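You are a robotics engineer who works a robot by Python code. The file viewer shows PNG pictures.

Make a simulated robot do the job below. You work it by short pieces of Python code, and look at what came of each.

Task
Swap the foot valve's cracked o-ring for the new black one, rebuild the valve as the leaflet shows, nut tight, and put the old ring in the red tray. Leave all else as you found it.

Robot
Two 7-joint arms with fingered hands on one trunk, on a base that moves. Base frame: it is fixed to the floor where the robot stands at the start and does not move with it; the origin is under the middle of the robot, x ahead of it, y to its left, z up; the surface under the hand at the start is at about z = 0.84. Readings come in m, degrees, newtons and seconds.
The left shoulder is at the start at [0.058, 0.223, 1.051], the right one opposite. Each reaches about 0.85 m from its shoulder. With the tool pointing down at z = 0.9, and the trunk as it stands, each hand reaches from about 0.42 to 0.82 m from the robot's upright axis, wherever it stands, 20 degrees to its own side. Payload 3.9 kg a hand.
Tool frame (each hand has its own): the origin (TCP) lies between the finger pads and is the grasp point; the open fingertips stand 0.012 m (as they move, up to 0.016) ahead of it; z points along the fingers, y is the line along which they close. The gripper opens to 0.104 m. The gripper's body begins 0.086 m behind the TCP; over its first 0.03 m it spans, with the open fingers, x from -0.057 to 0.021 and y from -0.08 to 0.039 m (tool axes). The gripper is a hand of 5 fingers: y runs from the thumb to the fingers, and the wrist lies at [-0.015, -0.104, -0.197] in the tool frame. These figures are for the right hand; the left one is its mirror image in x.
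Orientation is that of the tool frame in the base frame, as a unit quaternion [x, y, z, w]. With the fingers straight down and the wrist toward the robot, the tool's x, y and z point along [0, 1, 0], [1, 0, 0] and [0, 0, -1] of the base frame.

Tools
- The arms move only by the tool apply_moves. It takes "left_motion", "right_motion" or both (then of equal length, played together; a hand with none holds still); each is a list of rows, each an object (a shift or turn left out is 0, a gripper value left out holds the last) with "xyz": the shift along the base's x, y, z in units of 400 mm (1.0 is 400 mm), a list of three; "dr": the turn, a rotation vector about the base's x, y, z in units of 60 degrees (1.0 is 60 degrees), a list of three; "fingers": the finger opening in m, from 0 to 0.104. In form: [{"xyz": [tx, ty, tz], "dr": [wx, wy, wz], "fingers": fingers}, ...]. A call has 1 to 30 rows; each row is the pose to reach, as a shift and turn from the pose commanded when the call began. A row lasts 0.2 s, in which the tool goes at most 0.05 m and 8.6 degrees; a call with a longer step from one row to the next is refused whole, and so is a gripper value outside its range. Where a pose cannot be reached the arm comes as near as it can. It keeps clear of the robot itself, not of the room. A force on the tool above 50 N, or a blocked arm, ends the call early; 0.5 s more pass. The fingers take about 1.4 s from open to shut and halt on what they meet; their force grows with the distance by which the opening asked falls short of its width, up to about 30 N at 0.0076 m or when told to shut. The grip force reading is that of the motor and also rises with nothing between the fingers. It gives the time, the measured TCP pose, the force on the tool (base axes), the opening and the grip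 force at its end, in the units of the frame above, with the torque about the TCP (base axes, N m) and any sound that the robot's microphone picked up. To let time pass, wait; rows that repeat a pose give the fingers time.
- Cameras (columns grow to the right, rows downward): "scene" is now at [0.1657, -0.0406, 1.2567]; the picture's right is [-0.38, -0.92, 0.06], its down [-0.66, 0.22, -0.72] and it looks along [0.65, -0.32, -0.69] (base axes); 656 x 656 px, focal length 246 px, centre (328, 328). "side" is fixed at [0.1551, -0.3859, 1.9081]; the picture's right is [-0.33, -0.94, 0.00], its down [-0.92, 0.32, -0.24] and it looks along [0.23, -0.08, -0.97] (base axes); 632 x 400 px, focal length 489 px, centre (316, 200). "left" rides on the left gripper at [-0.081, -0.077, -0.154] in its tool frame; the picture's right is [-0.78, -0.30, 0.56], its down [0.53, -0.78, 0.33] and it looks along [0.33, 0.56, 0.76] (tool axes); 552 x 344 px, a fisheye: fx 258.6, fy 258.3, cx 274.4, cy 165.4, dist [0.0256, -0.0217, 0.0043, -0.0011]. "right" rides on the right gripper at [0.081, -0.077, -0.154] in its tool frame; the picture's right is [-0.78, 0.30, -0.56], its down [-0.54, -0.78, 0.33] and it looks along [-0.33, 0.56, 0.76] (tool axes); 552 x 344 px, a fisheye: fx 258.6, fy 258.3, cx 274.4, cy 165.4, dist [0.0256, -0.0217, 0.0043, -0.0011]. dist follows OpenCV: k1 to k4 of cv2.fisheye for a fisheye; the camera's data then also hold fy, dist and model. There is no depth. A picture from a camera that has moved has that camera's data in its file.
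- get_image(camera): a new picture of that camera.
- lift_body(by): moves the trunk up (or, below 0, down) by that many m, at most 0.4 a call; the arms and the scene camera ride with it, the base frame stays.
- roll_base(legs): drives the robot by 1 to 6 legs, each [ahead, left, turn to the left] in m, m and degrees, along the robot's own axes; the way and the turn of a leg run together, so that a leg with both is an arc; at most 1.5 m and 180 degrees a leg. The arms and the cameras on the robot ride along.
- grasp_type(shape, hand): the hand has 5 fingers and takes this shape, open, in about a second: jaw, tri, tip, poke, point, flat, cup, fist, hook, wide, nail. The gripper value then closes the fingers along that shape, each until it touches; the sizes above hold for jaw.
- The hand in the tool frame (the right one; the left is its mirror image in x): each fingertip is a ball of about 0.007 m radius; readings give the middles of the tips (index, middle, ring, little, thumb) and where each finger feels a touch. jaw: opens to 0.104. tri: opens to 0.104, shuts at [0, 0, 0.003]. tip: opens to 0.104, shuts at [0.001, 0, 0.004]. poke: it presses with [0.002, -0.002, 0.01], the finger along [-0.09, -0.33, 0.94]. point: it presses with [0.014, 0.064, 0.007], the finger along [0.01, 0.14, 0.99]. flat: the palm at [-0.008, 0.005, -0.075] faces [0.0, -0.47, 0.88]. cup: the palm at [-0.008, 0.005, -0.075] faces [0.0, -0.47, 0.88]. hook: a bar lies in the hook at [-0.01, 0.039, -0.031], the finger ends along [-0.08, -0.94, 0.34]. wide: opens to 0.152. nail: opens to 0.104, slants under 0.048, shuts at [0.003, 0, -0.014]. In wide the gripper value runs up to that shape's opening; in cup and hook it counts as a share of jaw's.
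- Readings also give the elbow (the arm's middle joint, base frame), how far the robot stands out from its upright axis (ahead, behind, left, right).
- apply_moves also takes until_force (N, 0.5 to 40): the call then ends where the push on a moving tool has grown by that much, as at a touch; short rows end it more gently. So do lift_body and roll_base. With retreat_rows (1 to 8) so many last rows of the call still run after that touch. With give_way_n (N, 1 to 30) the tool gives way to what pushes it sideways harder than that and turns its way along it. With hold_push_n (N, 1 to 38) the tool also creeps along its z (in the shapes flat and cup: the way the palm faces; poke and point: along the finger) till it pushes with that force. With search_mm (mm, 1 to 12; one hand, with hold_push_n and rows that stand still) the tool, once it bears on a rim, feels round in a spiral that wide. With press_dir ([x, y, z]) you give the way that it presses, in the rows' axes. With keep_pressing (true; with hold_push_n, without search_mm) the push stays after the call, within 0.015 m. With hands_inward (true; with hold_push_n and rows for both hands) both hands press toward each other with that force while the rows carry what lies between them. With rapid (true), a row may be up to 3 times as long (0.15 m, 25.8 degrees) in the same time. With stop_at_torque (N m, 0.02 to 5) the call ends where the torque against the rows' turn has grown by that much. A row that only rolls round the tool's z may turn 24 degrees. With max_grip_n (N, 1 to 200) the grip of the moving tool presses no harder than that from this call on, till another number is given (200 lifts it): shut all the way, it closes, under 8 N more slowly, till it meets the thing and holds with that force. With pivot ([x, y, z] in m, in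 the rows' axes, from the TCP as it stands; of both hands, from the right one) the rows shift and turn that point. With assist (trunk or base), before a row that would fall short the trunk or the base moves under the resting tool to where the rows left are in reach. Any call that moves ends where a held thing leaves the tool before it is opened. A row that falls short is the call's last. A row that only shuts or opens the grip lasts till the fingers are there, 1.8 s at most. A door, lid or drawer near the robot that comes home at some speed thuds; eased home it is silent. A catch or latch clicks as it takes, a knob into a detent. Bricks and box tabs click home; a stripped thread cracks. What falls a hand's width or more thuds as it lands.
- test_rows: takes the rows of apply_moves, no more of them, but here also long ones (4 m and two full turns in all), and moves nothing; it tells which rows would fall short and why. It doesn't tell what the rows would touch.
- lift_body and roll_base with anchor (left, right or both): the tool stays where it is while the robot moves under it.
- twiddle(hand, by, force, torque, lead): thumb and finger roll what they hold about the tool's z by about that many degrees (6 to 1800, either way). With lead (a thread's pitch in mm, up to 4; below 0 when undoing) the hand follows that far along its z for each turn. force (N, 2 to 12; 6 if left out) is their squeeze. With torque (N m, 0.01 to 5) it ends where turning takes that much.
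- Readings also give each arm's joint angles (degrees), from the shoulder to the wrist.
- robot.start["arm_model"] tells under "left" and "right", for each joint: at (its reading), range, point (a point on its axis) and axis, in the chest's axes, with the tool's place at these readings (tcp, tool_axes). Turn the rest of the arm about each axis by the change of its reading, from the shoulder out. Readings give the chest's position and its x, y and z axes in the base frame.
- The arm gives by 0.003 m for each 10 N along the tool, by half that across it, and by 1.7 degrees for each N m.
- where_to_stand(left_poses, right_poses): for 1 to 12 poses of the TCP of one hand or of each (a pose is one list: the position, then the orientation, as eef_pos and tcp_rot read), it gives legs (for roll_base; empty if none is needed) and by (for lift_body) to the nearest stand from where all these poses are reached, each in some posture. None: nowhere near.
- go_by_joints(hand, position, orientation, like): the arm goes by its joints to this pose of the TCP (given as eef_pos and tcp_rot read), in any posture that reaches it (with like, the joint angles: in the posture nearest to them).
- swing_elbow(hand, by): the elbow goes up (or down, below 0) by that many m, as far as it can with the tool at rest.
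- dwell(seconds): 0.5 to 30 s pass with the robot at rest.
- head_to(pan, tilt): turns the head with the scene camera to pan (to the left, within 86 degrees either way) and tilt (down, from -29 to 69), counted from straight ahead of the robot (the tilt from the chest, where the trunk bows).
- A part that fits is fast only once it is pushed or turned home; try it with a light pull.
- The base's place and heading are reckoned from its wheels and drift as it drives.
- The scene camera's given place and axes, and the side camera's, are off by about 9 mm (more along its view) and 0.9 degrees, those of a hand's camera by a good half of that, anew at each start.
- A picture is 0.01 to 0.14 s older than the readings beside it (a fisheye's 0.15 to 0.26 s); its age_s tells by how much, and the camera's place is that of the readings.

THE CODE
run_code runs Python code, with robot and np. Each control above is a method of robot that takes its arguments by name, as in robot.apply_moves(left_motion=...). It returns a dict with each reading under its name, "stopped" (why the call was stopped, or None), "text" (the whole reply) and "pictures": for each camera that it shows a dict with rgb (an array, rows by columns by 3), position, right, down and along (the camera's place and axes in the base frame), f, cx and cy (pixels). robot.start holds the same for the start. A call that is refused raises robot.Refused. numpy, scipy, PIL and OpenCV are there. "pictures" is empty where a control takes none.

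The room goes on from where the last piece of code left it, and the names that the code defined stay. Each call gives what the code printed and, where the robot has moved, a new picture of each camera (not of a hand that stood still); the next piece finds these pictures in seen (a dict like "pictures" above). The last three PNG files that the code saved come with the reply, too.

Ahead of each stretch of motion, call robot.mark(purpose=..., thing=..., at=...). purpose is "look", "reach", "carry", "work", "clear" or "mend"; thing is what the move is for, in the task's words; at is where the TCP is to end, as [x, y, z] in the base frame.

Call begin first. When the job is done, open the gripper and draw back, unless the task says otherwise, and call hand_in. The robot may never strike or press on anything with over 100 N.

Request:
begin()

```text
The code runs in /workdir/runs/start0.
time: 0.0
left_eef_pos: [0.4917, -0.0175, 1.0382]
left_tcp_rot: [0.707, 0.707, 0.0, -0.001]
left_ft_force: [0.3, -1.1, -0.7]
left_wrist_torque: [-0.01, -0.03, -0.02]
left_grip_width: 0.1035
left_grip_force: 0.0
left_shape: jaw
left_fingertips: [[-0.0066, 0.0581, 0.0031], [0.0109, 0.0589, 0.0038], [0.0276, 0.0604, -0.0001], [0.0434, 0.0562, -0.0187], [0.0002, -0.06, 0.0023]]
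left_joint angles: [103.6, 9.6, -59.8, 99.3, 58.4, -115.2, 73.5]
left_elbow: [0.3819, 0.26, 1.0795]
right_eef_pos: [0.3052, -0.3563, 1.1378]
right_tcp_rot: [0.707, 0.707, 0.0, 0.0]
right_ft_force: [0.0, 0.3, -0.2]
right_wrist_torque: [-0.01, 0.04, -0.04]
right_grip_width: 0.1037
right_grip_force: 0.0
right_shape: jaw
right_fingertips: [[0.0064, 0.058, 0.0025], [-0.0108, 0.0589, 0.0043], [-0.0278, 0.0587, -0.0003], [-0.0433, 0.0566, -0.0194], [-0.0001, -0.0583, 0.0025]]
right_joint angles: [38.9, 108.0, 25.5, 119.9, -65.9, 95.5, -143.8]
right_elbow: [0.0198, -0.5321, 1.1559]
trunk travel left (down, up): [-0.175, 0.216]
robot x, y, heading: [0.0007, 0.001, 0.1]
stands out: [0.568, 0.424, 0.324, 0.611]
chest position: [0.0178, -0.0016, 1.0573]
chest axes: [[0.9859, 0.0003, -0.1674], [0.0, 1.0, 0.0018], [0.1674, -0.0018, 0.9859]]
head pan, tilt: [-22.9, 34.9]
at 0 s; pictures: scene, right, left, side
```

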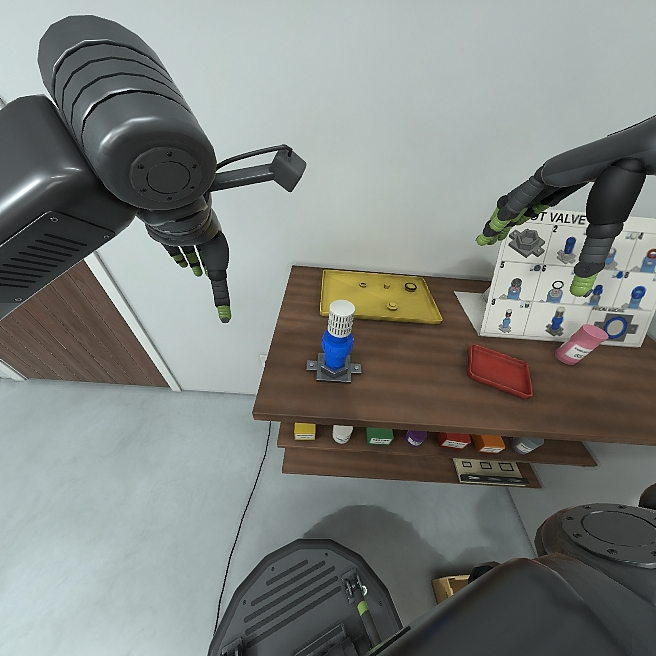

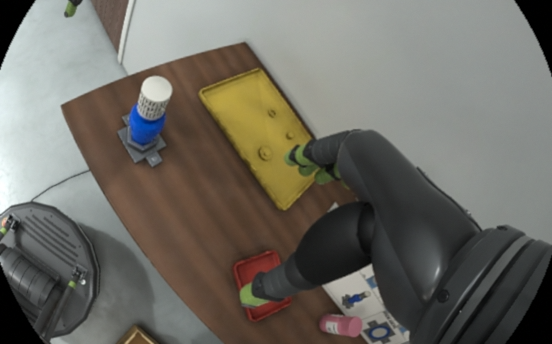

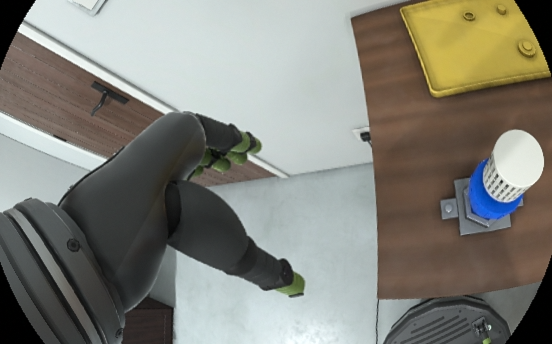

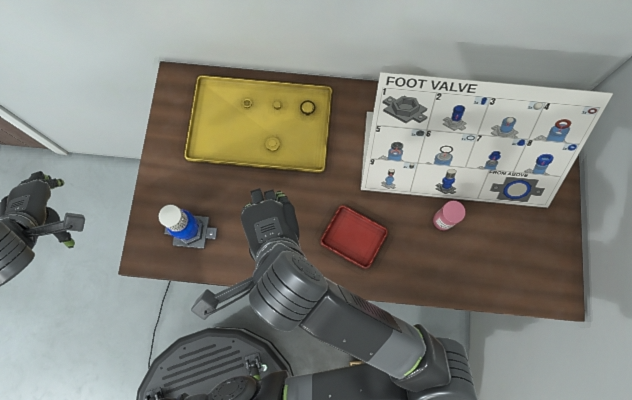

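```python
from PIL import Image
import os
print(os.getcwd(), os.listdir('.'))
print(robot.start.keys())
P=robot.start['pictures']
for k,v in P.items():
    print(k,{a:(b if a!='rgb' else b.shape) for a,b in v.items()})
def crop(p,box,s,name):
    im=Image.fromarray(p['rgb'] if isinstance(p,dict) else p).crop(box)
    im=im.resize((int(im.width*s),int(im.height*s)),Image.LANCZOS); im.save(name); return name
crop(P['side'],(355,60,625,220),5,'a.png')
crop(P['scene'],(470,200,656,360),6,'b.png')
crop(P['side'],(140,60,350,270),5,'c.png')
print(robot.start['arm_model'])
```

```text
/workdir/runs/start0 ['now.json', '.link', '.new', '.mark', '.shown', 'printed.txt', 'pics']
dict_keys(['stopped', 'text', 'time', 'left_eef_pos', 'left_tcp_rot', 'left_ft_force', 'left_wrist_torque', 'left_grip_width', 'left_grip_force', 'left_shape', 'left_fingertips', 'left_joint angles', 'left_elbow', 'right_eef_pos', 'right_tcp_rot', 'right_ft_force', 'right_wrist_torque', 'right_grip_width', 'right_grip_force', 'right_shape', 'right_fingertips', 'right_joint angles', 'right_elbow', 'trunk travel left (down, up)', 'robot x, y, heading', 'stands out', 'chest position', 'chest axes', 'head pan, tilt', 'pictures', 'arm_model'])
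scene {'position': array([ 0.1657, -0.0406,  1.2567]), 'right': array([-0.383 , -0.9216,  0.0633]), 'down': array([-0.6569,  0.2235, -0.7201]), 'along': array([ 0.6494, -0.3174, -0.691 ]), 'f': 246.1, 'cx': 328.0, 'cy': 328.0, 'age_s': 0.031, 'rgb': (656, 656, 3)}
right {'position': array([ 0.2294, -0.2734,  1.291 ]), 'right': array([ 0.2981, -0.7761,  0.5558]), 'down': array([-0.7763, -0.5359, -0.3319]), 'along': array([ 0.5554, -0.3324, -0.7622]), 'f': 258.6, 'cx': 274.4, 'cy': 165.4, 'fy': 258.3, 'dist': array([ 0.0256, -0.0217,  0.0043, -0.0011]), 'model': 'fisheye', 'age_s': 0.234, 'rgb': (344, 552, 3)}
left {'position': array([ 0.4149, -0.0983,  1.1925]), 'right': array([-0.2959, -0.7749, -0.5585]), 'down': array([-0.778 ,  0.5348, -0.3297]), 'along': array([ 0.5543,  0.337 , -0.7611]), 'f': 258.6, 'cx': 274.4, 'cy': 165.4, 'fy': 258.3, 'dist': array([ 0.0256, -0.0217,  0.0043, -0.0011]), 'model': 'fisheye', 'age_s': 0.202, 'rgb': (344, 552, 3)}
side {'position': array([ 0.1551, -0.3859,  1.9081]), 'right': array([-0.3291, -0.9443,  0.    ]), 'down': array([-0.9166,  0.3194, -0.2403]), 'along': array([ 0.227 , -0.0791, -0.9707]), 'f': 489.1, 'cx': 316.0, 'cy': 200.0, 'age_s': 0.028, 'rgb': (400, 632, 3)}
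{'left': {'at': [103.58, 9.64, -59.76, 99.28, 58.39, -115.16, 73.55], 'range': [[-66.0, 170.0], [-23.0, 147.0], [-147.0, 147.0], [2.0, 144.0], [-164.0, 164.0], [-115.0, 115.0], [-172.0, 172.0]], 'point': [[0.039, 0.1555, 0.0002], [0.039, 0.225, 0.0001], [0.1332, 0.2415, 0.0229], [0.3533, 0.2629, 0.0866], [0.3594, 0.1796, 0.1394], [0.3321, 0.0014, 0.2383], [0.3721, 0.0012, 0.2005]], 'axis': [[-0.0003, -1.0, 0.0018], [-0.2357, 0.0018, 0.9718], [-0.9582, -0.1676, -0.232], [0.2854, -0.4981, -0.8188], [0.1331, 0.8667, -0.4808], [-0.6587, -0.2851, -0.6963], [-0.7269, 0.002, 0.6868]], 'slides': [False, False, False, False, False, False, False], 'tcp': [0.468, -0.0142, 0.0613], 'tool_axes': [[0.0001, 1.0, -0.0028], [0.9859, 0.0003, 0.1672], [0.1672, -0.0028, -0.9859]]}, 'right': {'at': [38.94, 107.95, 25.51, 119.89, -65.88, 95.5, -143.78], 'range': [[-66.0, 170.0], [-23.0, 147.0], [-147.0, 147.0], [2.0, 144.0], [-164.0, 164.0], [-115.0, 115.0], [-172.0, 172.0]], 'point': [[0.0389, -0.1516, 0.0008], [0.0389, -0.2211, 0.0009], [0.0198, -0.3146, 0.0246], [-0.0159, -0.5299, 0.0977], [0.0318, -0.4879, 0.1734], [0.1308, -0.3666, 0.3066], [0.1708, -0.3667, 0.2689]], 'axis': [[-0.0003, -1.0, 0.0018], [-0.7773, -0.0009, -0.6292], [-0.1942, -0.9508, 0.2413], [-0.8749, 0.2792, 0.3958], [0.4815, 0.5902, 0.6479], [-0.4056, 0.8054, -0.4322], [0.7272, -0.0021, -0.6864]], 'slides': [False, False, False, False, False, False, False], 'tcp': [0.2668, -0.3521, 0.1296], 'tool_axes': [[0.0, 1.0, -0.0032], [0.9858, 0.0006, 0.1676], [0.1676, -0.0031, -0.9858]]}}
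at 0 s; pictures: a.png, b.png, c.png
```

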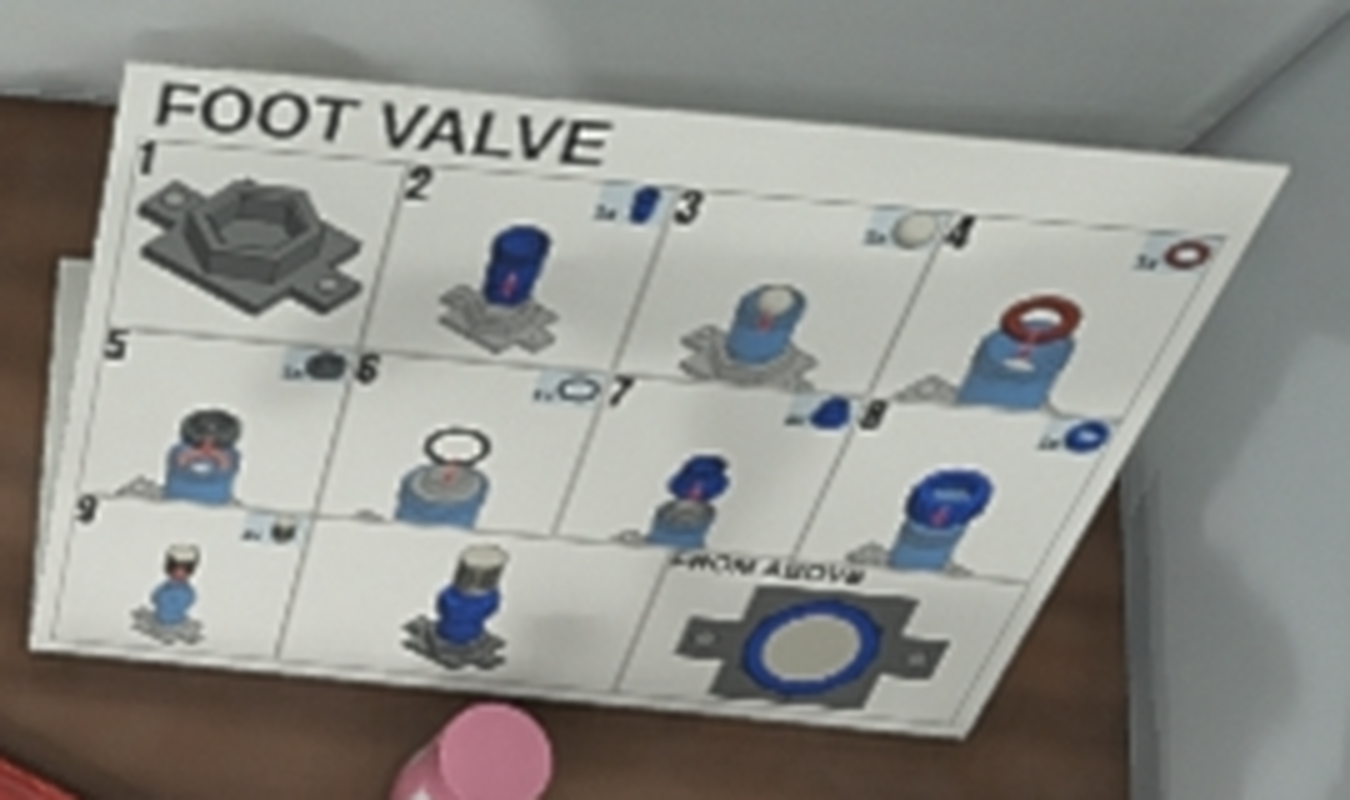

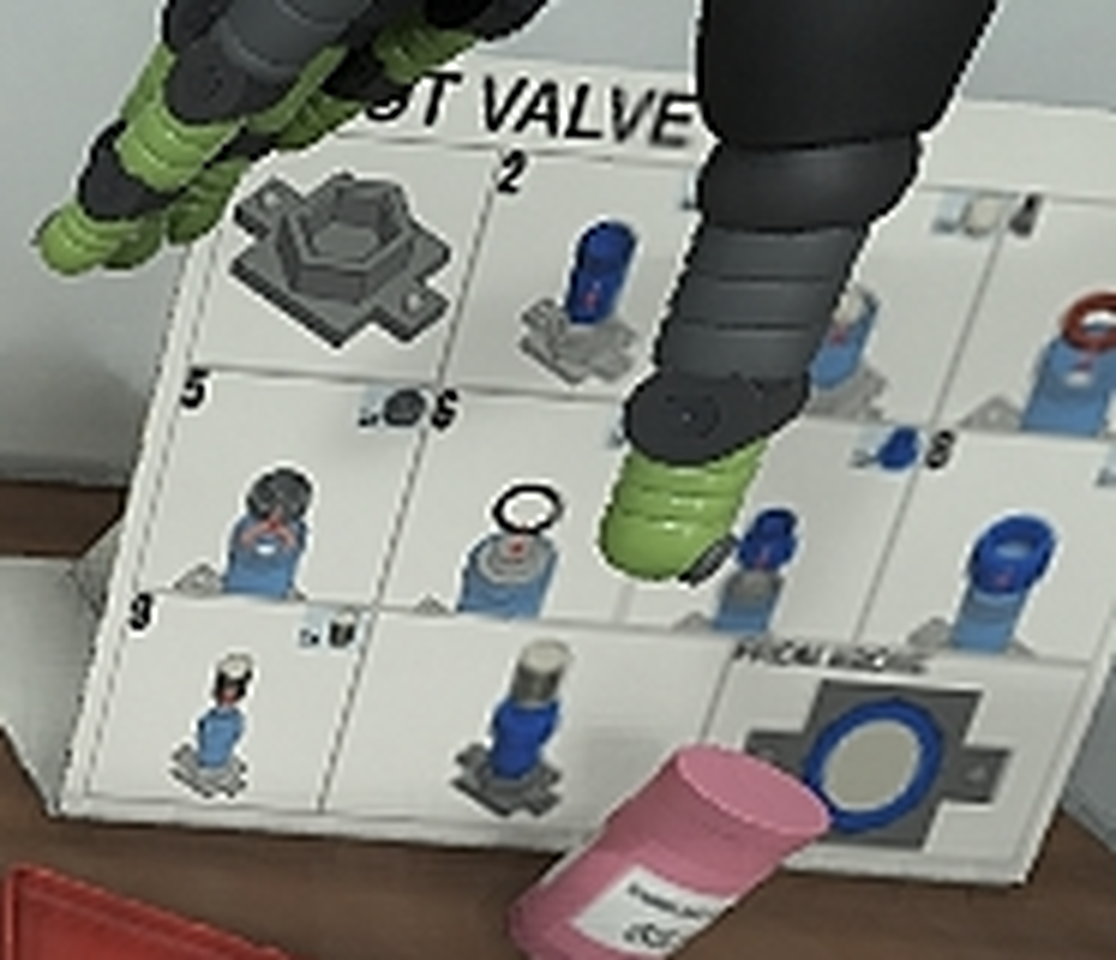

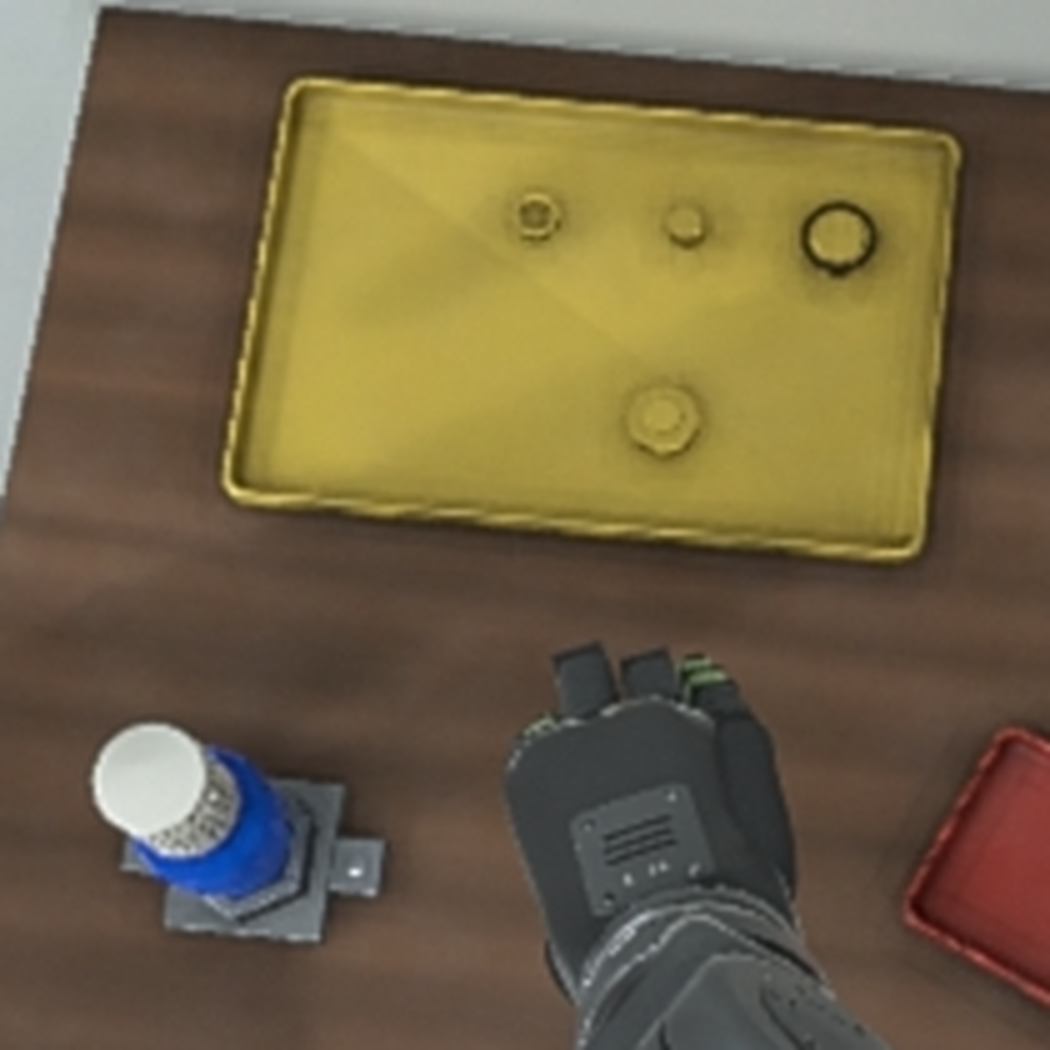

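```python
import cv2
def grab(cam,n=6):
    ps=[]
    for i in range(n):
        r=robot.get_image(camera=cam)
        p=r['pictures'][cam] if 'pictures' in r else r
        ps.append(p)
    q=dict(ps[-1]); q['rgb']=np.clip(np.mean([p['rgb'].astype(float) for p in ps],0)+.5,0,255).astype(np.uint8)
    return q
S0={c:grab(c) for c in ['scene','side','left','right']}
crop(S0['scene'],(295,255,455,395),8,'a.png')
crop(S0['left'],(400,0,552,250),5,'b.png')
crop(S0['right'],(100,55,330,215),6,'c.png')
```

```text
at 0 s; pictures: a.png, b.png, c.png
```

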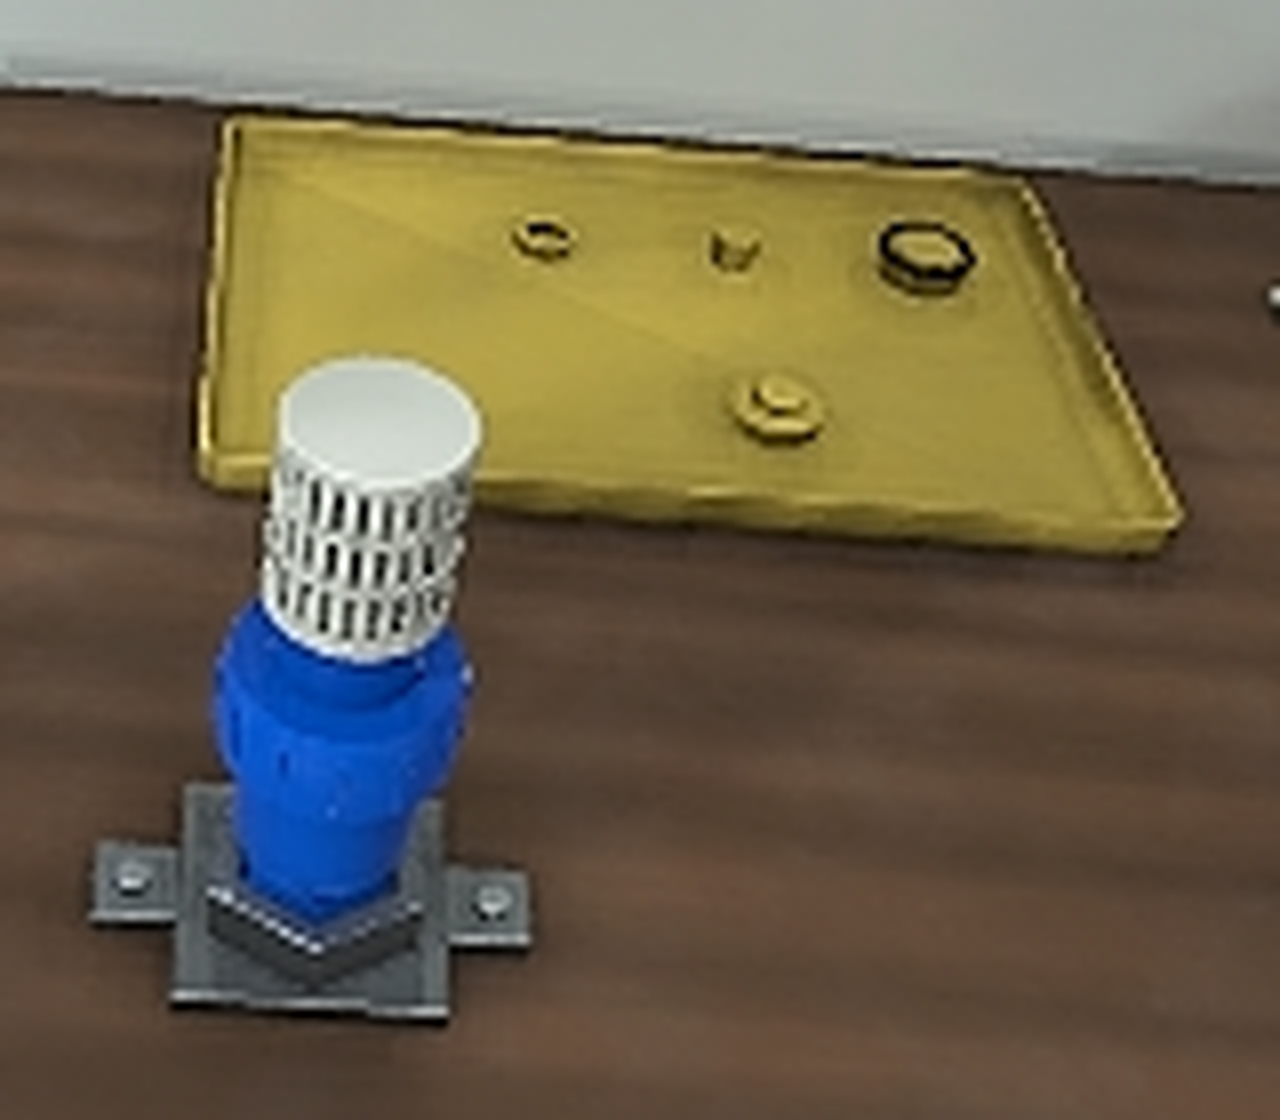

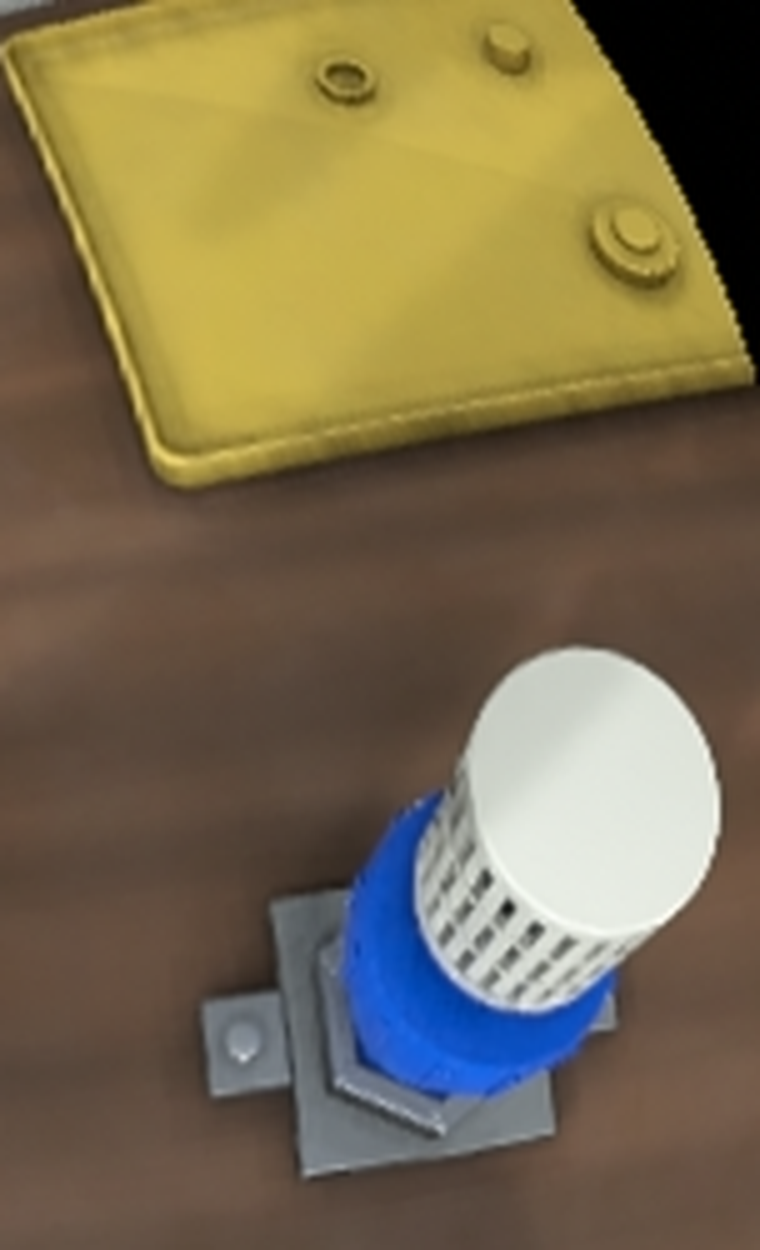

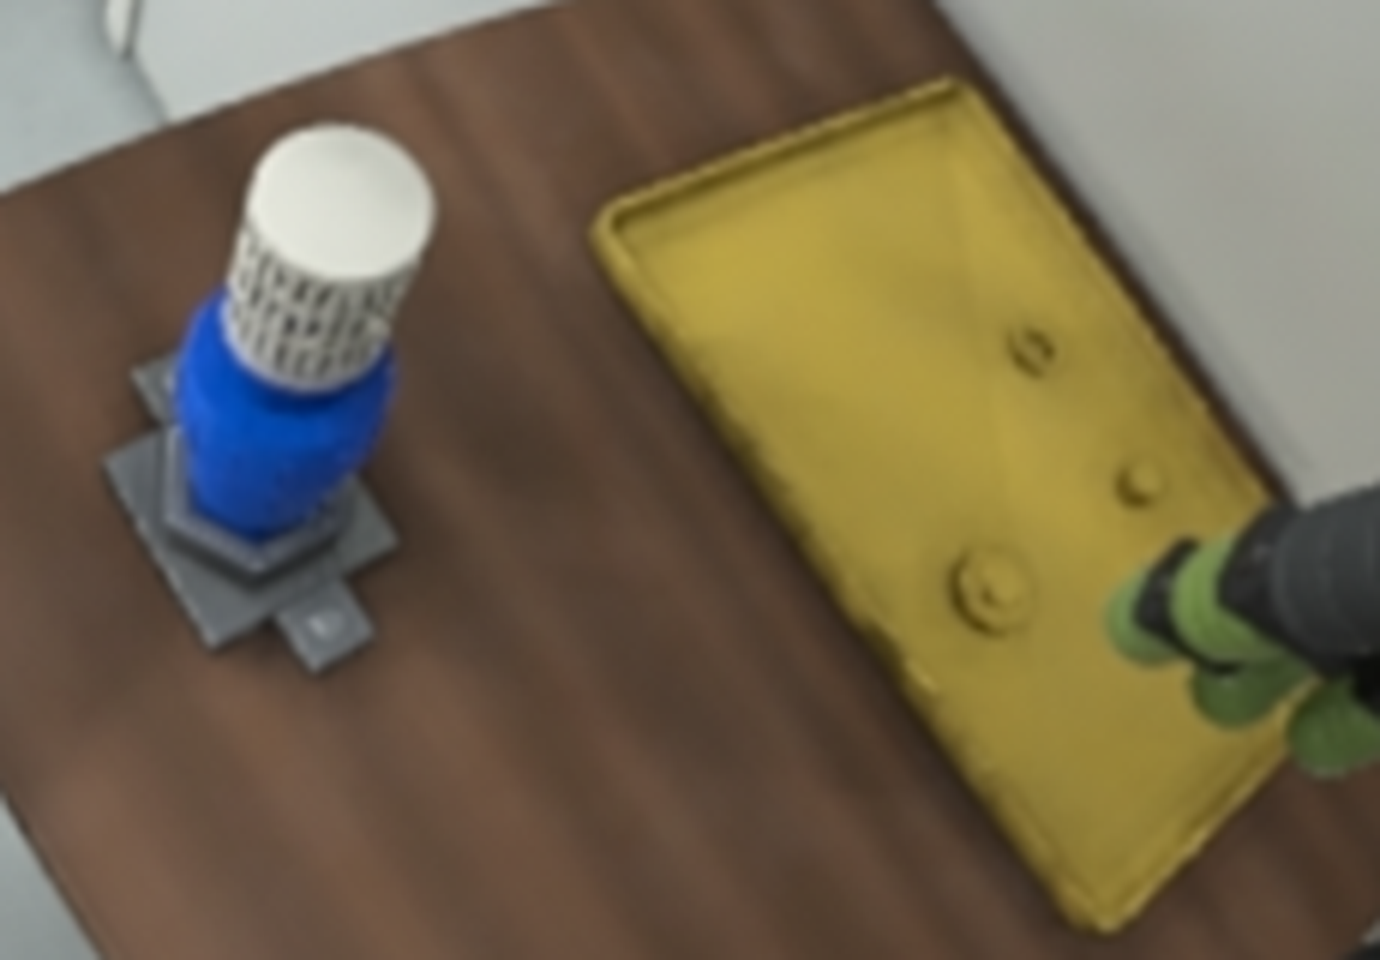

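```python
from scipy.spatial.transform import Rotation as Rot
from scipy.optimize import least_squares
def axes(p):
    M=np.array([p['right'],p['down'],p['along']],float).T
    U,_,Vt=np.linalg.svd(M); return U@Vt
def ray(p,u,v):
    if p.get('model')=='fisheye':
        K=np.array([[p['f'],0,p['cx']],[0,p['fy'],p['cy']],[0,0,1.]])
        x=(u-p['cx'])/p['f']; y=(v-p['cy'])/p['fy']; td=np.hypot(x,y); t=td; k=p['dist']
        for i in range(20):
            g=t*(1+k[0]*t**2+k[1]*t**4+k[2]*t**6+k[3]*t**8)-td
            dg=1+3*k[0]*t**2+5*k[1]*t**4+7*k[2]*t**6+9*k[3]*t**8
            t-=g/dg
        d=np.array([x/td*np.sin(t),y/td*np.sin(t),np.cos(t)])
    else:
        d=np.array([(u-p['cx'])/p['f'],(v-p['cy'])/p['f'],1.]); d/=np.linalg.norm(d)
    return np.array(p['position'],float),axes(p)@d
def proj(p,X):
    X=np.atleast_2d(np.array(X,float)); c=(X-p['position'])@axes(p)
    if p.get('model')=='fisheye':
        r=np.hypot(c[:,0],c[:,1]); t=np.arctan2(r,c[:,2]); k=p['dist']
        td=t*(1+k[0]*t**2+k[1]*t**4+k[2]*t**6+k[3]*t**8)
        o=np.stack([p['cx']+p['f']*td*c[:,0]/r,p['cy']+p['fy']*td*c[:,1]/r],1)
    else:
        o=np.stack([p['cx']+p['f']*c[:,0]/c[:,2],p['cy']+p['f']*c[:,1]/c[:,2]],1)
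    return o if len(o)>1 else o[0]
def onz(p,u,v,z):
    o,d=ray(p,u,v); return o+d*(z-o[2])/d[2]
def tri(obs):
    A=np.zeros((3,3));b=np.zeros(3);rs=[]
    for p,u,v in obs:
        o,d=ray(p,u,v); M=np.eye(3)-np.outer(d,d); A+=M;b+=M@o; rs.append((o,M))
    X=np.linalg.solve(A,b)
    return X,[round(float(np.linalg.norm(M@(X-o))),4) for o,M in rs]
np.set_printoptions(precision=4,suppress=True,linewidth=160)
def cp(box,s,x,y): return (box[0]+x/s-.5,box[1]+y/s-.5)
sc=lambda x,y:(S0['scene'],*cp((295,255),8,x,y))
lf=lambda x,y:(S0['left'],*cp((400,0),5,x,y))
rt=lambda x,y:(S0['right'],*cp((100,55),6,x,y))
sd=lambda x,y:(S0['side'],*cp((140,60),5,x,y))
pts={'strainer top':[sc(380,418),lf(592,790),rt(340,203),sd(150,777)],
'bolt L':[sc(130,878),lf(242,1040)],
'bolt R':[sc(492,900),rt(323,625),sd(355,868)],
'plate FL':[sc(172,997),lf(303,1172),rt(105,465),sd(165,928)],
'plate FR':[sc(448,1010),lf(555,1130),rt(212,645),sd(320,940)],
'cup':[sc(543,238),lf(346,78),rt(1035,348),sd(535,215)],
'peg':[sc(735,240),lf(508,42),rt(1143,480),sd(686,222)],
'step':[sc(778,390),lf(638,226),rt(1000,585),sd(662,415)],
'ring':[sc(926,252),sd(838,236)],
'tray FL':[sc(205,460),lf(165,462),rt(597,225),sd(228,495)],
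'tray FR':[sc(1180,520),rt(1105,925),sd(918,555)],
'tray BL':[sc(230,122),lf(5,50),rt(955,78),sd(293,82)],
}
for k,o in pts.items(): print(k,*tri(o))
```

```text
strainer top [ 0.4351 -0.1937  1.0044] [0.0049, 0.0046, 0.0071, 0.0071]
bolt L [ 0.4598 -0.1487  0.8506] [0.0033, 0.0033]
bolt R [ 0.4088 -0.2351  0.8614] [0.006, 0.008, 0.0055]
plate FL [ 0.4195 -0.148   0.8434] [0.0061, 0.0062, 0.0086, 0.0101]
plate FR [ 0.3906 -0.2103  0.8464] [0.0061, 0.0054, 0.0072, 0.0088]
cup [ 0.6851 -0.3995  0.8498] [0.0041, 0.0075, 0.0102, 0.0069]
peg [ 0.6558 -0.4645  0.8549] [0.0045, 0.0065, 0.0094, 0.0065]
step [ 0.5678 -0.4247  0.8576] [0.0054, 0.0064, 0.0093, 0.007]
ring [ 0.6212 -0.5232  0.8595] [0.004, 0.004]
tray FL [ 0.5988 -0.2284  0.8549] [0.0034, 0.0089, 0.0105, 0.0094]
tray FR [ 0.4632 -0.5085  0.8647] [0.0086, 0.0057, 0.0051]
tray BL [ 0.7823 -0.3106  0.8588] [0.0025, 0.007, 0.0089, 0.0056]
at 0 s; pictures: none, as the robot has not moved
```

```python
from PIL import ImageDraw
st=robot.start
def tool(r,h): return np.array(r[h+'_eef_pos'],float),Rot.from_quat(r[h+'_tcp_rot']).as_matrix()
def tips(r,h):
    t,R=tool(r,h); return t+np.array(r[h+'_fingertips'])@R.T
def view(p,box,s,name=None,pts=(),curves=(),gamma=1.0,grid=0):
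    a=p['rgb']
    if gamma!=1: a=(255*(a/255.)**gamma).astype(np.uint8)
    im=Image.fromarray(a).crop(box); im=im.resize((int(im.width*s),int(im.height*s)),Image.BICUBIC)
    d=ImageDraw.Draw(im)
    f=lambda q:((q[0]-box[0]+.5)*s,(q[1]-box[1]+.5)*s)
    for X in pts:
        x,y=f(proj(p,X)); d.line([x-5,y,x+5,y],fill='red'); d.line([x,y-5,x,y+5],fill='red')
    cols=['red','lime','cyan','magenta','orange','white']
    for i,C in enumerate(curves):
        for q in proj(p,C):
            x,y=f(q); d.ellipse([x-1,y-1,x+1,y+1],fill=cols[i%6])
    if name: im.save(name)
    return im
def sheet(ims,name,cols=None):
    cols=cols or len(ims); W=max(i.width for i in ims);H=max(i.height for i in ims)
    o=Image.new('RGB',(W*cols,H*((len(ims)+cols-1)//cols)))
    for k,i in enumerate(ims): o.paste(i,(W*(k%cols),H*(k//cols)))
    o.save(name)
T=np.vstack([tips(st,'left'),tips(st,'right')])
sheet([view(S0['scene'],(165,245,245,335),8,pts=T),view(S0['scene'],(465,185,605,305),6,pts=T)],'a.png')
sheet([view(S0['left'],(190,120,320,310),5,pts=T),view(S0['right'],(225,130,355,320),5,pts=T)],'b.png')
sheet([view(S0['side'],(20,165,100,260),7,pts=T),view(S0['right'],(45,0,105,40),8,pts=T)],'c.png')
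```

```text
at 0 s; pictures: a.png, b.png, c.png
```

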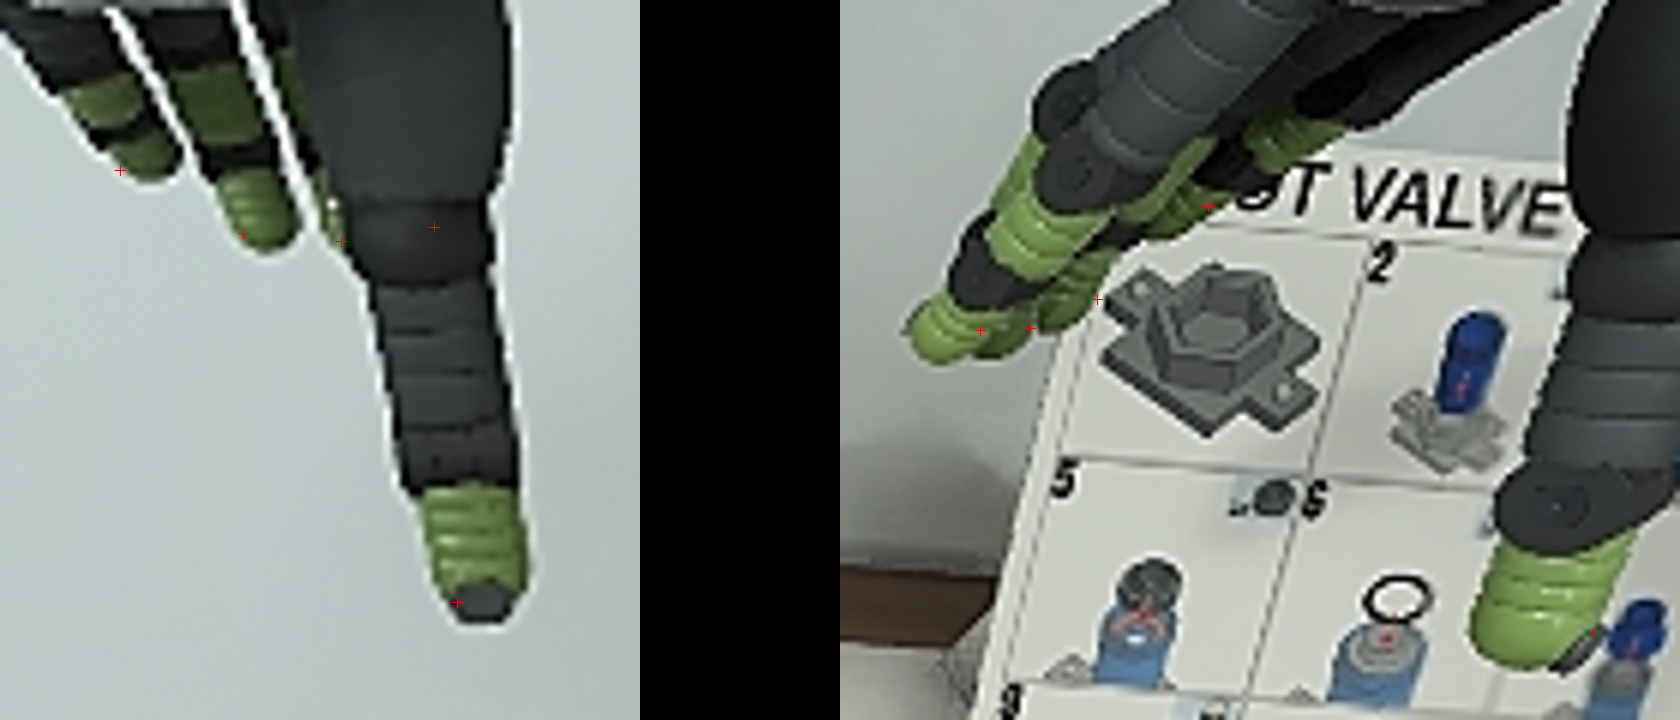

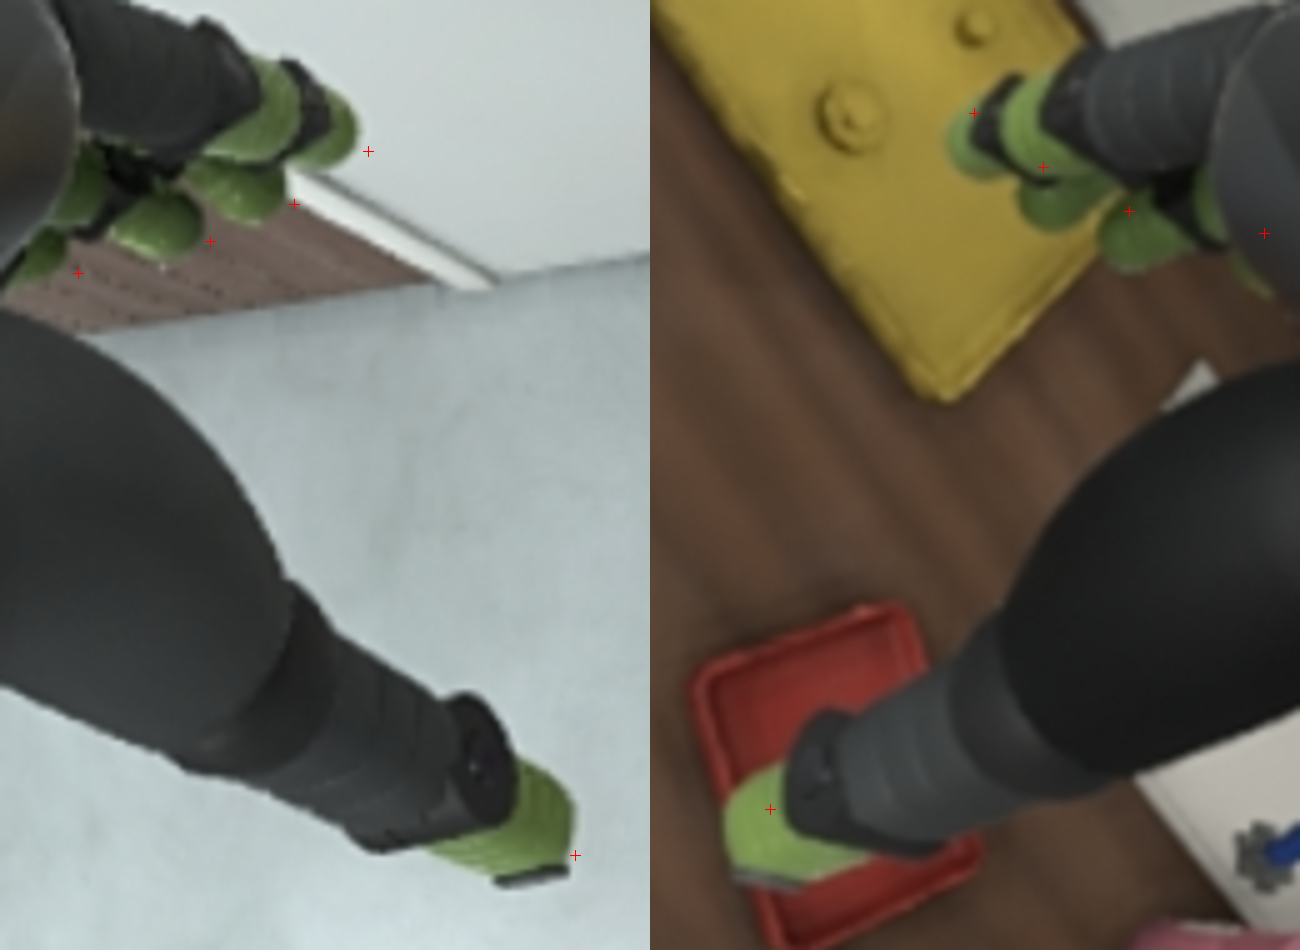

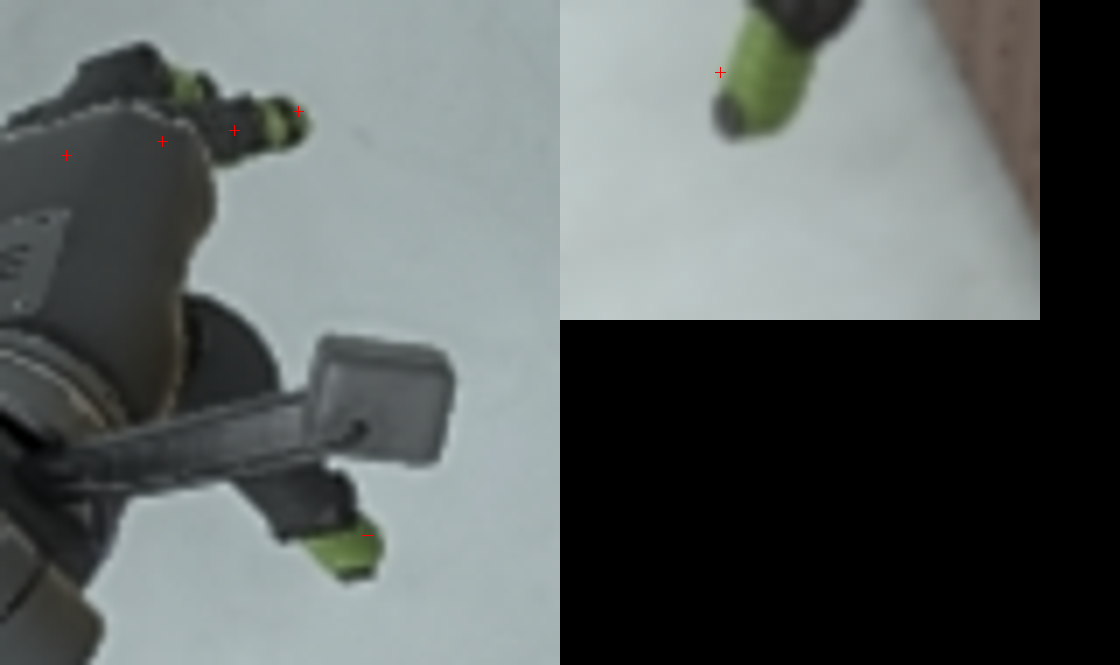

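```python
for c in S0: S0[c]['cam']=c
CAMS=['scene','side','left','right']
CAL={c:np.zeros(6) for c in CAMS}
def fix(p,e=None):
    e=CAL[p['cam']] if e is None else e
    A=axes(p); q=dict(p); q['position']=np.array(p['position'])+A@e[:3]
    B=A@Rot.from_rotvec(e[3:]).as_matrix(); q['right'],q['down'],q['along']=B.T; return q
TL,TR=tips(st,'left'),tips(st,'right')
def ob(p,box,s,x,y): return (p,*cp(box,s,x,y))
KN=[] # (X,obs,sigma)
for X,xy in [(TL[3],(148,150)),(TL[2],(265,222)),(TL[4],(480,580))]: KN.append((X,ob(S0['scene'],(165,245),8,*xy),1.0))
for X,xy in [(TR[0],(103,330)),(TR[1],(160,326)),(TR[2],(220,300)),(TR[3],(325,205)),(TR[4],(690,625))]: KN.append((X,ob(S0['scene'],(465,185),6,*xy),1.5))
for X,xy in [(TL[0],(320,130)),(TL[1],(248,186)),(TL[2],(165,222)),(TL[3],(35,248)),(TL[4],(530,830))]: KN.append((X,ob(S0['left'],(190,120),5,*xy),1.5))
for X,xy in [(TR[0],(335,143)),(TR[1],(407,192)),(TR[2],(485,233)),(TR[4],(120,835))]: KN.append((X,ob(S0['right'],(225,130),5,*xy),1.5))
for X,xy in [(TL[0],(287,122)),(TL[4],(355,548))]: KN.append((X,ob(S0['side'],(20,165),7,*xy),1.0))
KN.append((TL[4],ob(S0['right'],(45,0),8,197,100),1.0))
UN=dict(pts)
UN['table BL']=[sc(0,0)]
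del UN['table BL']
def BA(verbose=True,sig=0.5):
    names=list(UN); X0=[tri([(fix(o[0]),o[1],o[2]) for o in UN[n]])[0] for n in names]
    x0=np.concatenate([CAL[c] for c in CAMS]+X0)
    pri={'scene':[.004,.004,.007]+[.009]*3,'side':[.004,.004,.007]+[.009]*3,'left':[.003,.003,.004]+[.0055]*3,'right':[.003,.003,.004]+[.0055]*3}
    def res(x):
        E={c:x[6*i:6*i+6] for i,c in enumerate(CAMS)}; r=[E[c]/pri[c] for c in CAMS]; cache={}
        def F(p):
            if id(p) not in cache: cache[id(p)]=fix(p,E[p['cam']])
            return cache[id(p)]
        for X,(p,u,v),s in KN: r.append((proj(F(p),X)-(u,v))/s)
        for i,n in enumerate(names):
            X=x[24+3*i:27+3*i]
            for p,u,v in UN[n]: r.append((proj(F(p),X)-(u,v))/sig)
        return np.concatenate(r)
    s=least_squares(res,x0,loss='soft_l1',f_scale=1.5,x_scale=0.003)
    for i,c in enumerate(CAMS): CAL[c]=s.x[6*i:6*i+6]
    out={n:s.x[24+3*i:27+3*i] for i,n in enumerate(names)}
    if verbose:
        for c in CAMS: print(c,CAL[c][:3],np.degrees(CAL[c][3:]))
        for X,(p,u,v),sg in KN: print(p['cam'],np.round(proj(fix(p),X)-(u,v),1),end=';')
        print()
        for n in names: print(n,out[n],[np.round(proj(fix(p),out[n])-(u,v),1).tolist() for p,u,v in UN[n]])
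    return out
W=BA()
sheet([view(S0['scene'],(240,255,310,435),6),view(S0['side'],(105,50,185,290),4.5),view(S0['left'],(335,0,415,310),3.5),view(S0['right'],(50,30,260,120),2.6)],'a.png')
sheet([view(S0['scene'],(450,280,550,410),6),view(S0['side'],(310,170,400,280),6),view(S0['right'],(225,240,305,330),6)],'b.png')
```

```text
scene [-0.0011  0.003  -0.0099] [-0.2575  0.2365 -0.0663]
side [-0.0002  0.0006  0.0018] [ 0.3926  0.1628 -0.1693]
left [ 0.007   0.0007 -0.0019] [-0.7288  0.1846 -0.07  ]
right [ 0.0001 -0.004  -0.0041] [ 0.1495 -0.4866 -0.256 ]
scene [-0.2  0.7];scene [ 0.  -0.6];scene [ 0.1 -0.5];scene [ 1.2 -0.3];scene [-0.3 -0. ];scene [ 0.6 -0.3];scene [0.9 0.6];scene [-0.6 -0.8];left [0.9 0.3];left [ 0.8 -0.3];left [ 1.  -0.2];left [0.9 0.9];left [-2.8 -0.2];right [-0.2 -0.3];right [-1.   0.5];right [0.2 0.9];right [ 2.2 -2.2];side [-0.4  0.7];side [-0.6  0.7];right [-0.9  0.2];
strainer top [ 0.4328 -0.1936  1.0064] [[-0.4, 0.4], [0.2, -0.3], [-0.2, -0.1], [0.1, 0.2]]
bolt L [ 0.4534 -0.1506  0.8474] [[0.2, -0.0], [-0.1, 0.0]]
bolt R [ 0.4119 -0.2349  0.8518] [[-0.1, 0.0], [0.1, -0.2], [0.2, 0.2]]
plate FL [ 0.4165 -0.1484  0.8452] [[0.1, 0.0], [0.0, 0.0], [-0.4, 0.0], [0.1, -0.5]]
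plate FR [ 0.388  -0.2107  0.848 ] [[-0.1, -0.1], [-0.0, 0.1], [0.2, 0.2], [-0.1, -0.1]]
cup [ 0.6866 -0.4007  0.8459] [[0.1, -0.1], [-0.0, 0.1], [-0.1, -0.2], [0.2, -0.0]]
peg [ 0.6571 -0.4662  0.8511] [[-0.0, -0.1], [-0.1, -0.1], [-0.2, 0.1], [0.1, 0.1]]
step [ 0.568  -0.426   0.8549] [[0.1, 0.2], [0.0, 0.1], [0.2, -0.4], [0.1, 0.0]]
ring [ 0.6265 -0.5311  0.8527] [[-0.2, -0.2], [0.2, 0.1]]
tray FL [ 0.5989 -0.2286  0.8521] [[0.2, -0.1], [0.3, 0.9], [0.0, -0.6], [0.1, -1.0]]
tray FR [ 0.4672 -0.5132  0.8571] [[0.0, 0.2], [0.1, 0.5], [-0.5, -0.4]]
tray BL [ 0.7854 -0.3113  0.8528] [[-0.1, 0.2], [-0.4, -0.4], [0.2, 0.8], [-0.1, 0.4]]
at 0 s; pictures: b.png
```

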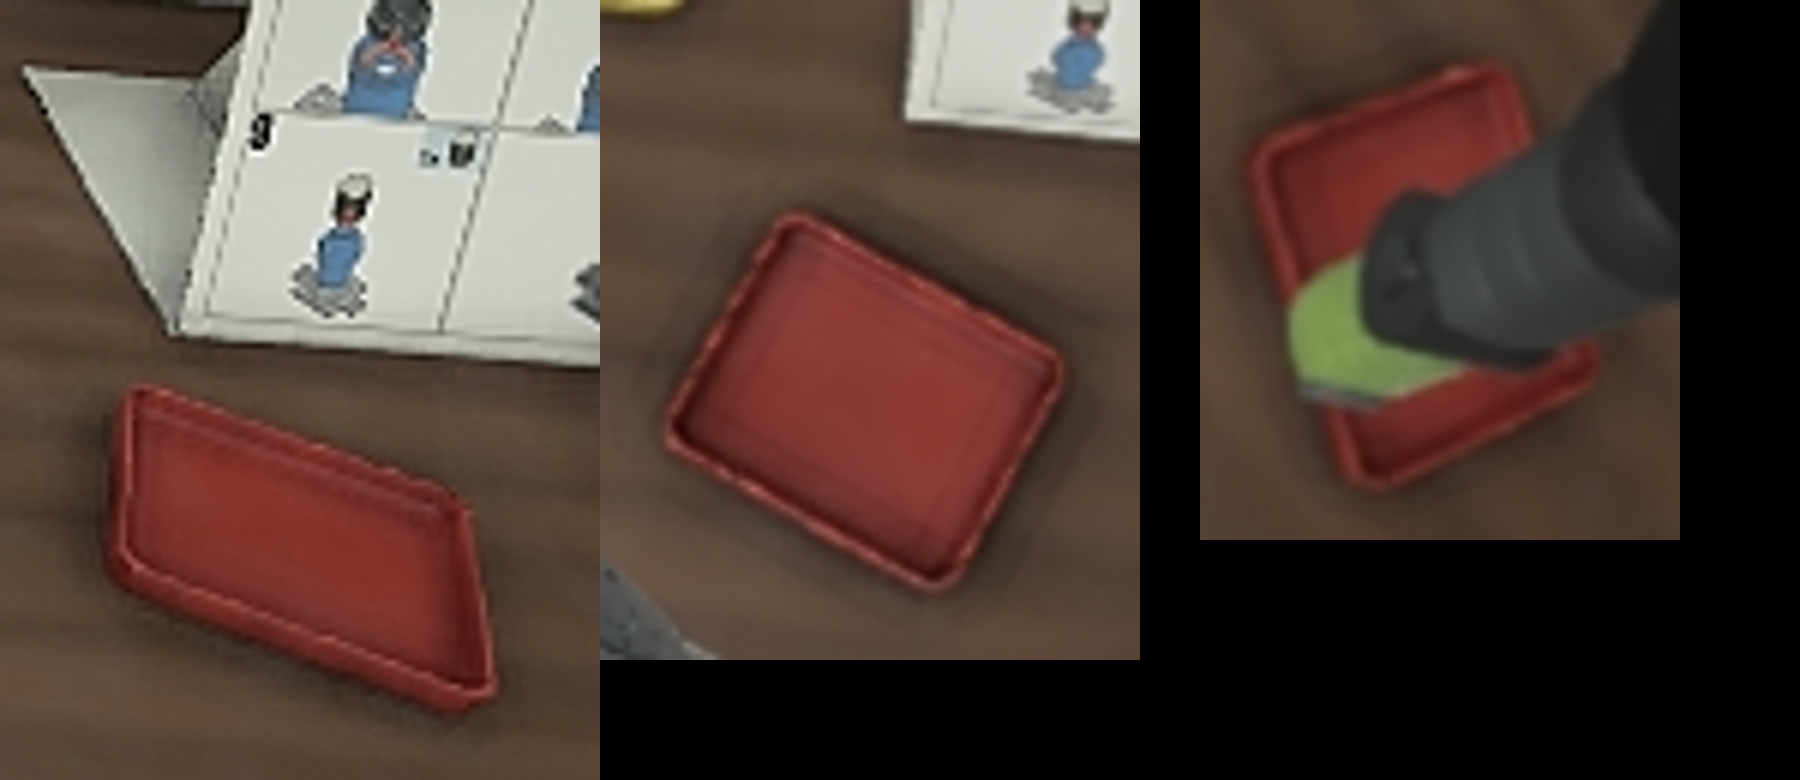

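```python
def circ(c,r,z=None,n=48):
    a=np.linspace(0,2*np.pi,n,endpoint=False); z=c[2] if z is None else z
    return np.stack([c[0]+r*np.cos(a),c[1]+r*np.sin(a),z+0*a],1)
V=np.array([0.4327,-0.1933])
UN['red BL']=[ob(S0['scene'],(450,280),6,132,388),ob(S0['side'],(310,170),6,192,213),ob(S0['right'],(225,240),6,295,65)]
UN['red FL']=[ob(S0['scene'],(450,280),6,122,560),ob(S0['side'],(310,170),6,68,437),ob(S0['right'],(225,240),6,55,152)]
UN['red FR']=[ob(S0['scene'],(450,280),6,490,697),ob(S0['side'],(310,170),6,340,588),ob(S0['right'],(225,240),6,165,482)]
UN['red BR']=[ob(S0['scene'],(450,280),6,465,497),ob(S0['side'],(310,170),6,462,362)]
UN['leaf FL']=[ob(S0['scene'],(450,280),6,181,330),ob(S0['side'],(310,170),6,305,120)]
W=BA(False); print({k:W[k] for k in W if k[:3] in('red','lea','str')})
C=[circ(V,.021,1.006),circ(V,.021,0.958),circ(V,.029,0.940),circ(V,.029,0.918),circ(V,.0155,0.940),circ(V,.022,0.87)]
sheet([view(fix(S0['scene']),(305,290,370,390),10,curves=C),view(fix(S0['left']),(455,120,552,240),8,curves=C)],'a.png')
sheet([view(fix(S0['right']),(115,65,185,170),9,curves=C),view(fix(S0['side']),(150,195,220,255),11,curves=C)],'b.png')
```

```text
{'strainer top': array([ 0.4326, -0.1935,  1.0066]), 'red BL': array([ 0.3774, -0.5269,  0.8508]), 'red FL': array([ 0.314 , -0.4555,  0.8534]), 'red FR': array([ 0.2291, -0.5294,  0.8558]), 'red BR': array([ 0.2906, -0.6003,  0.8568]), 'leaf FL': array([ 0.3988, -0.5802,  0.8459])}
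at 0 s; pictures: a.png, b.png
```

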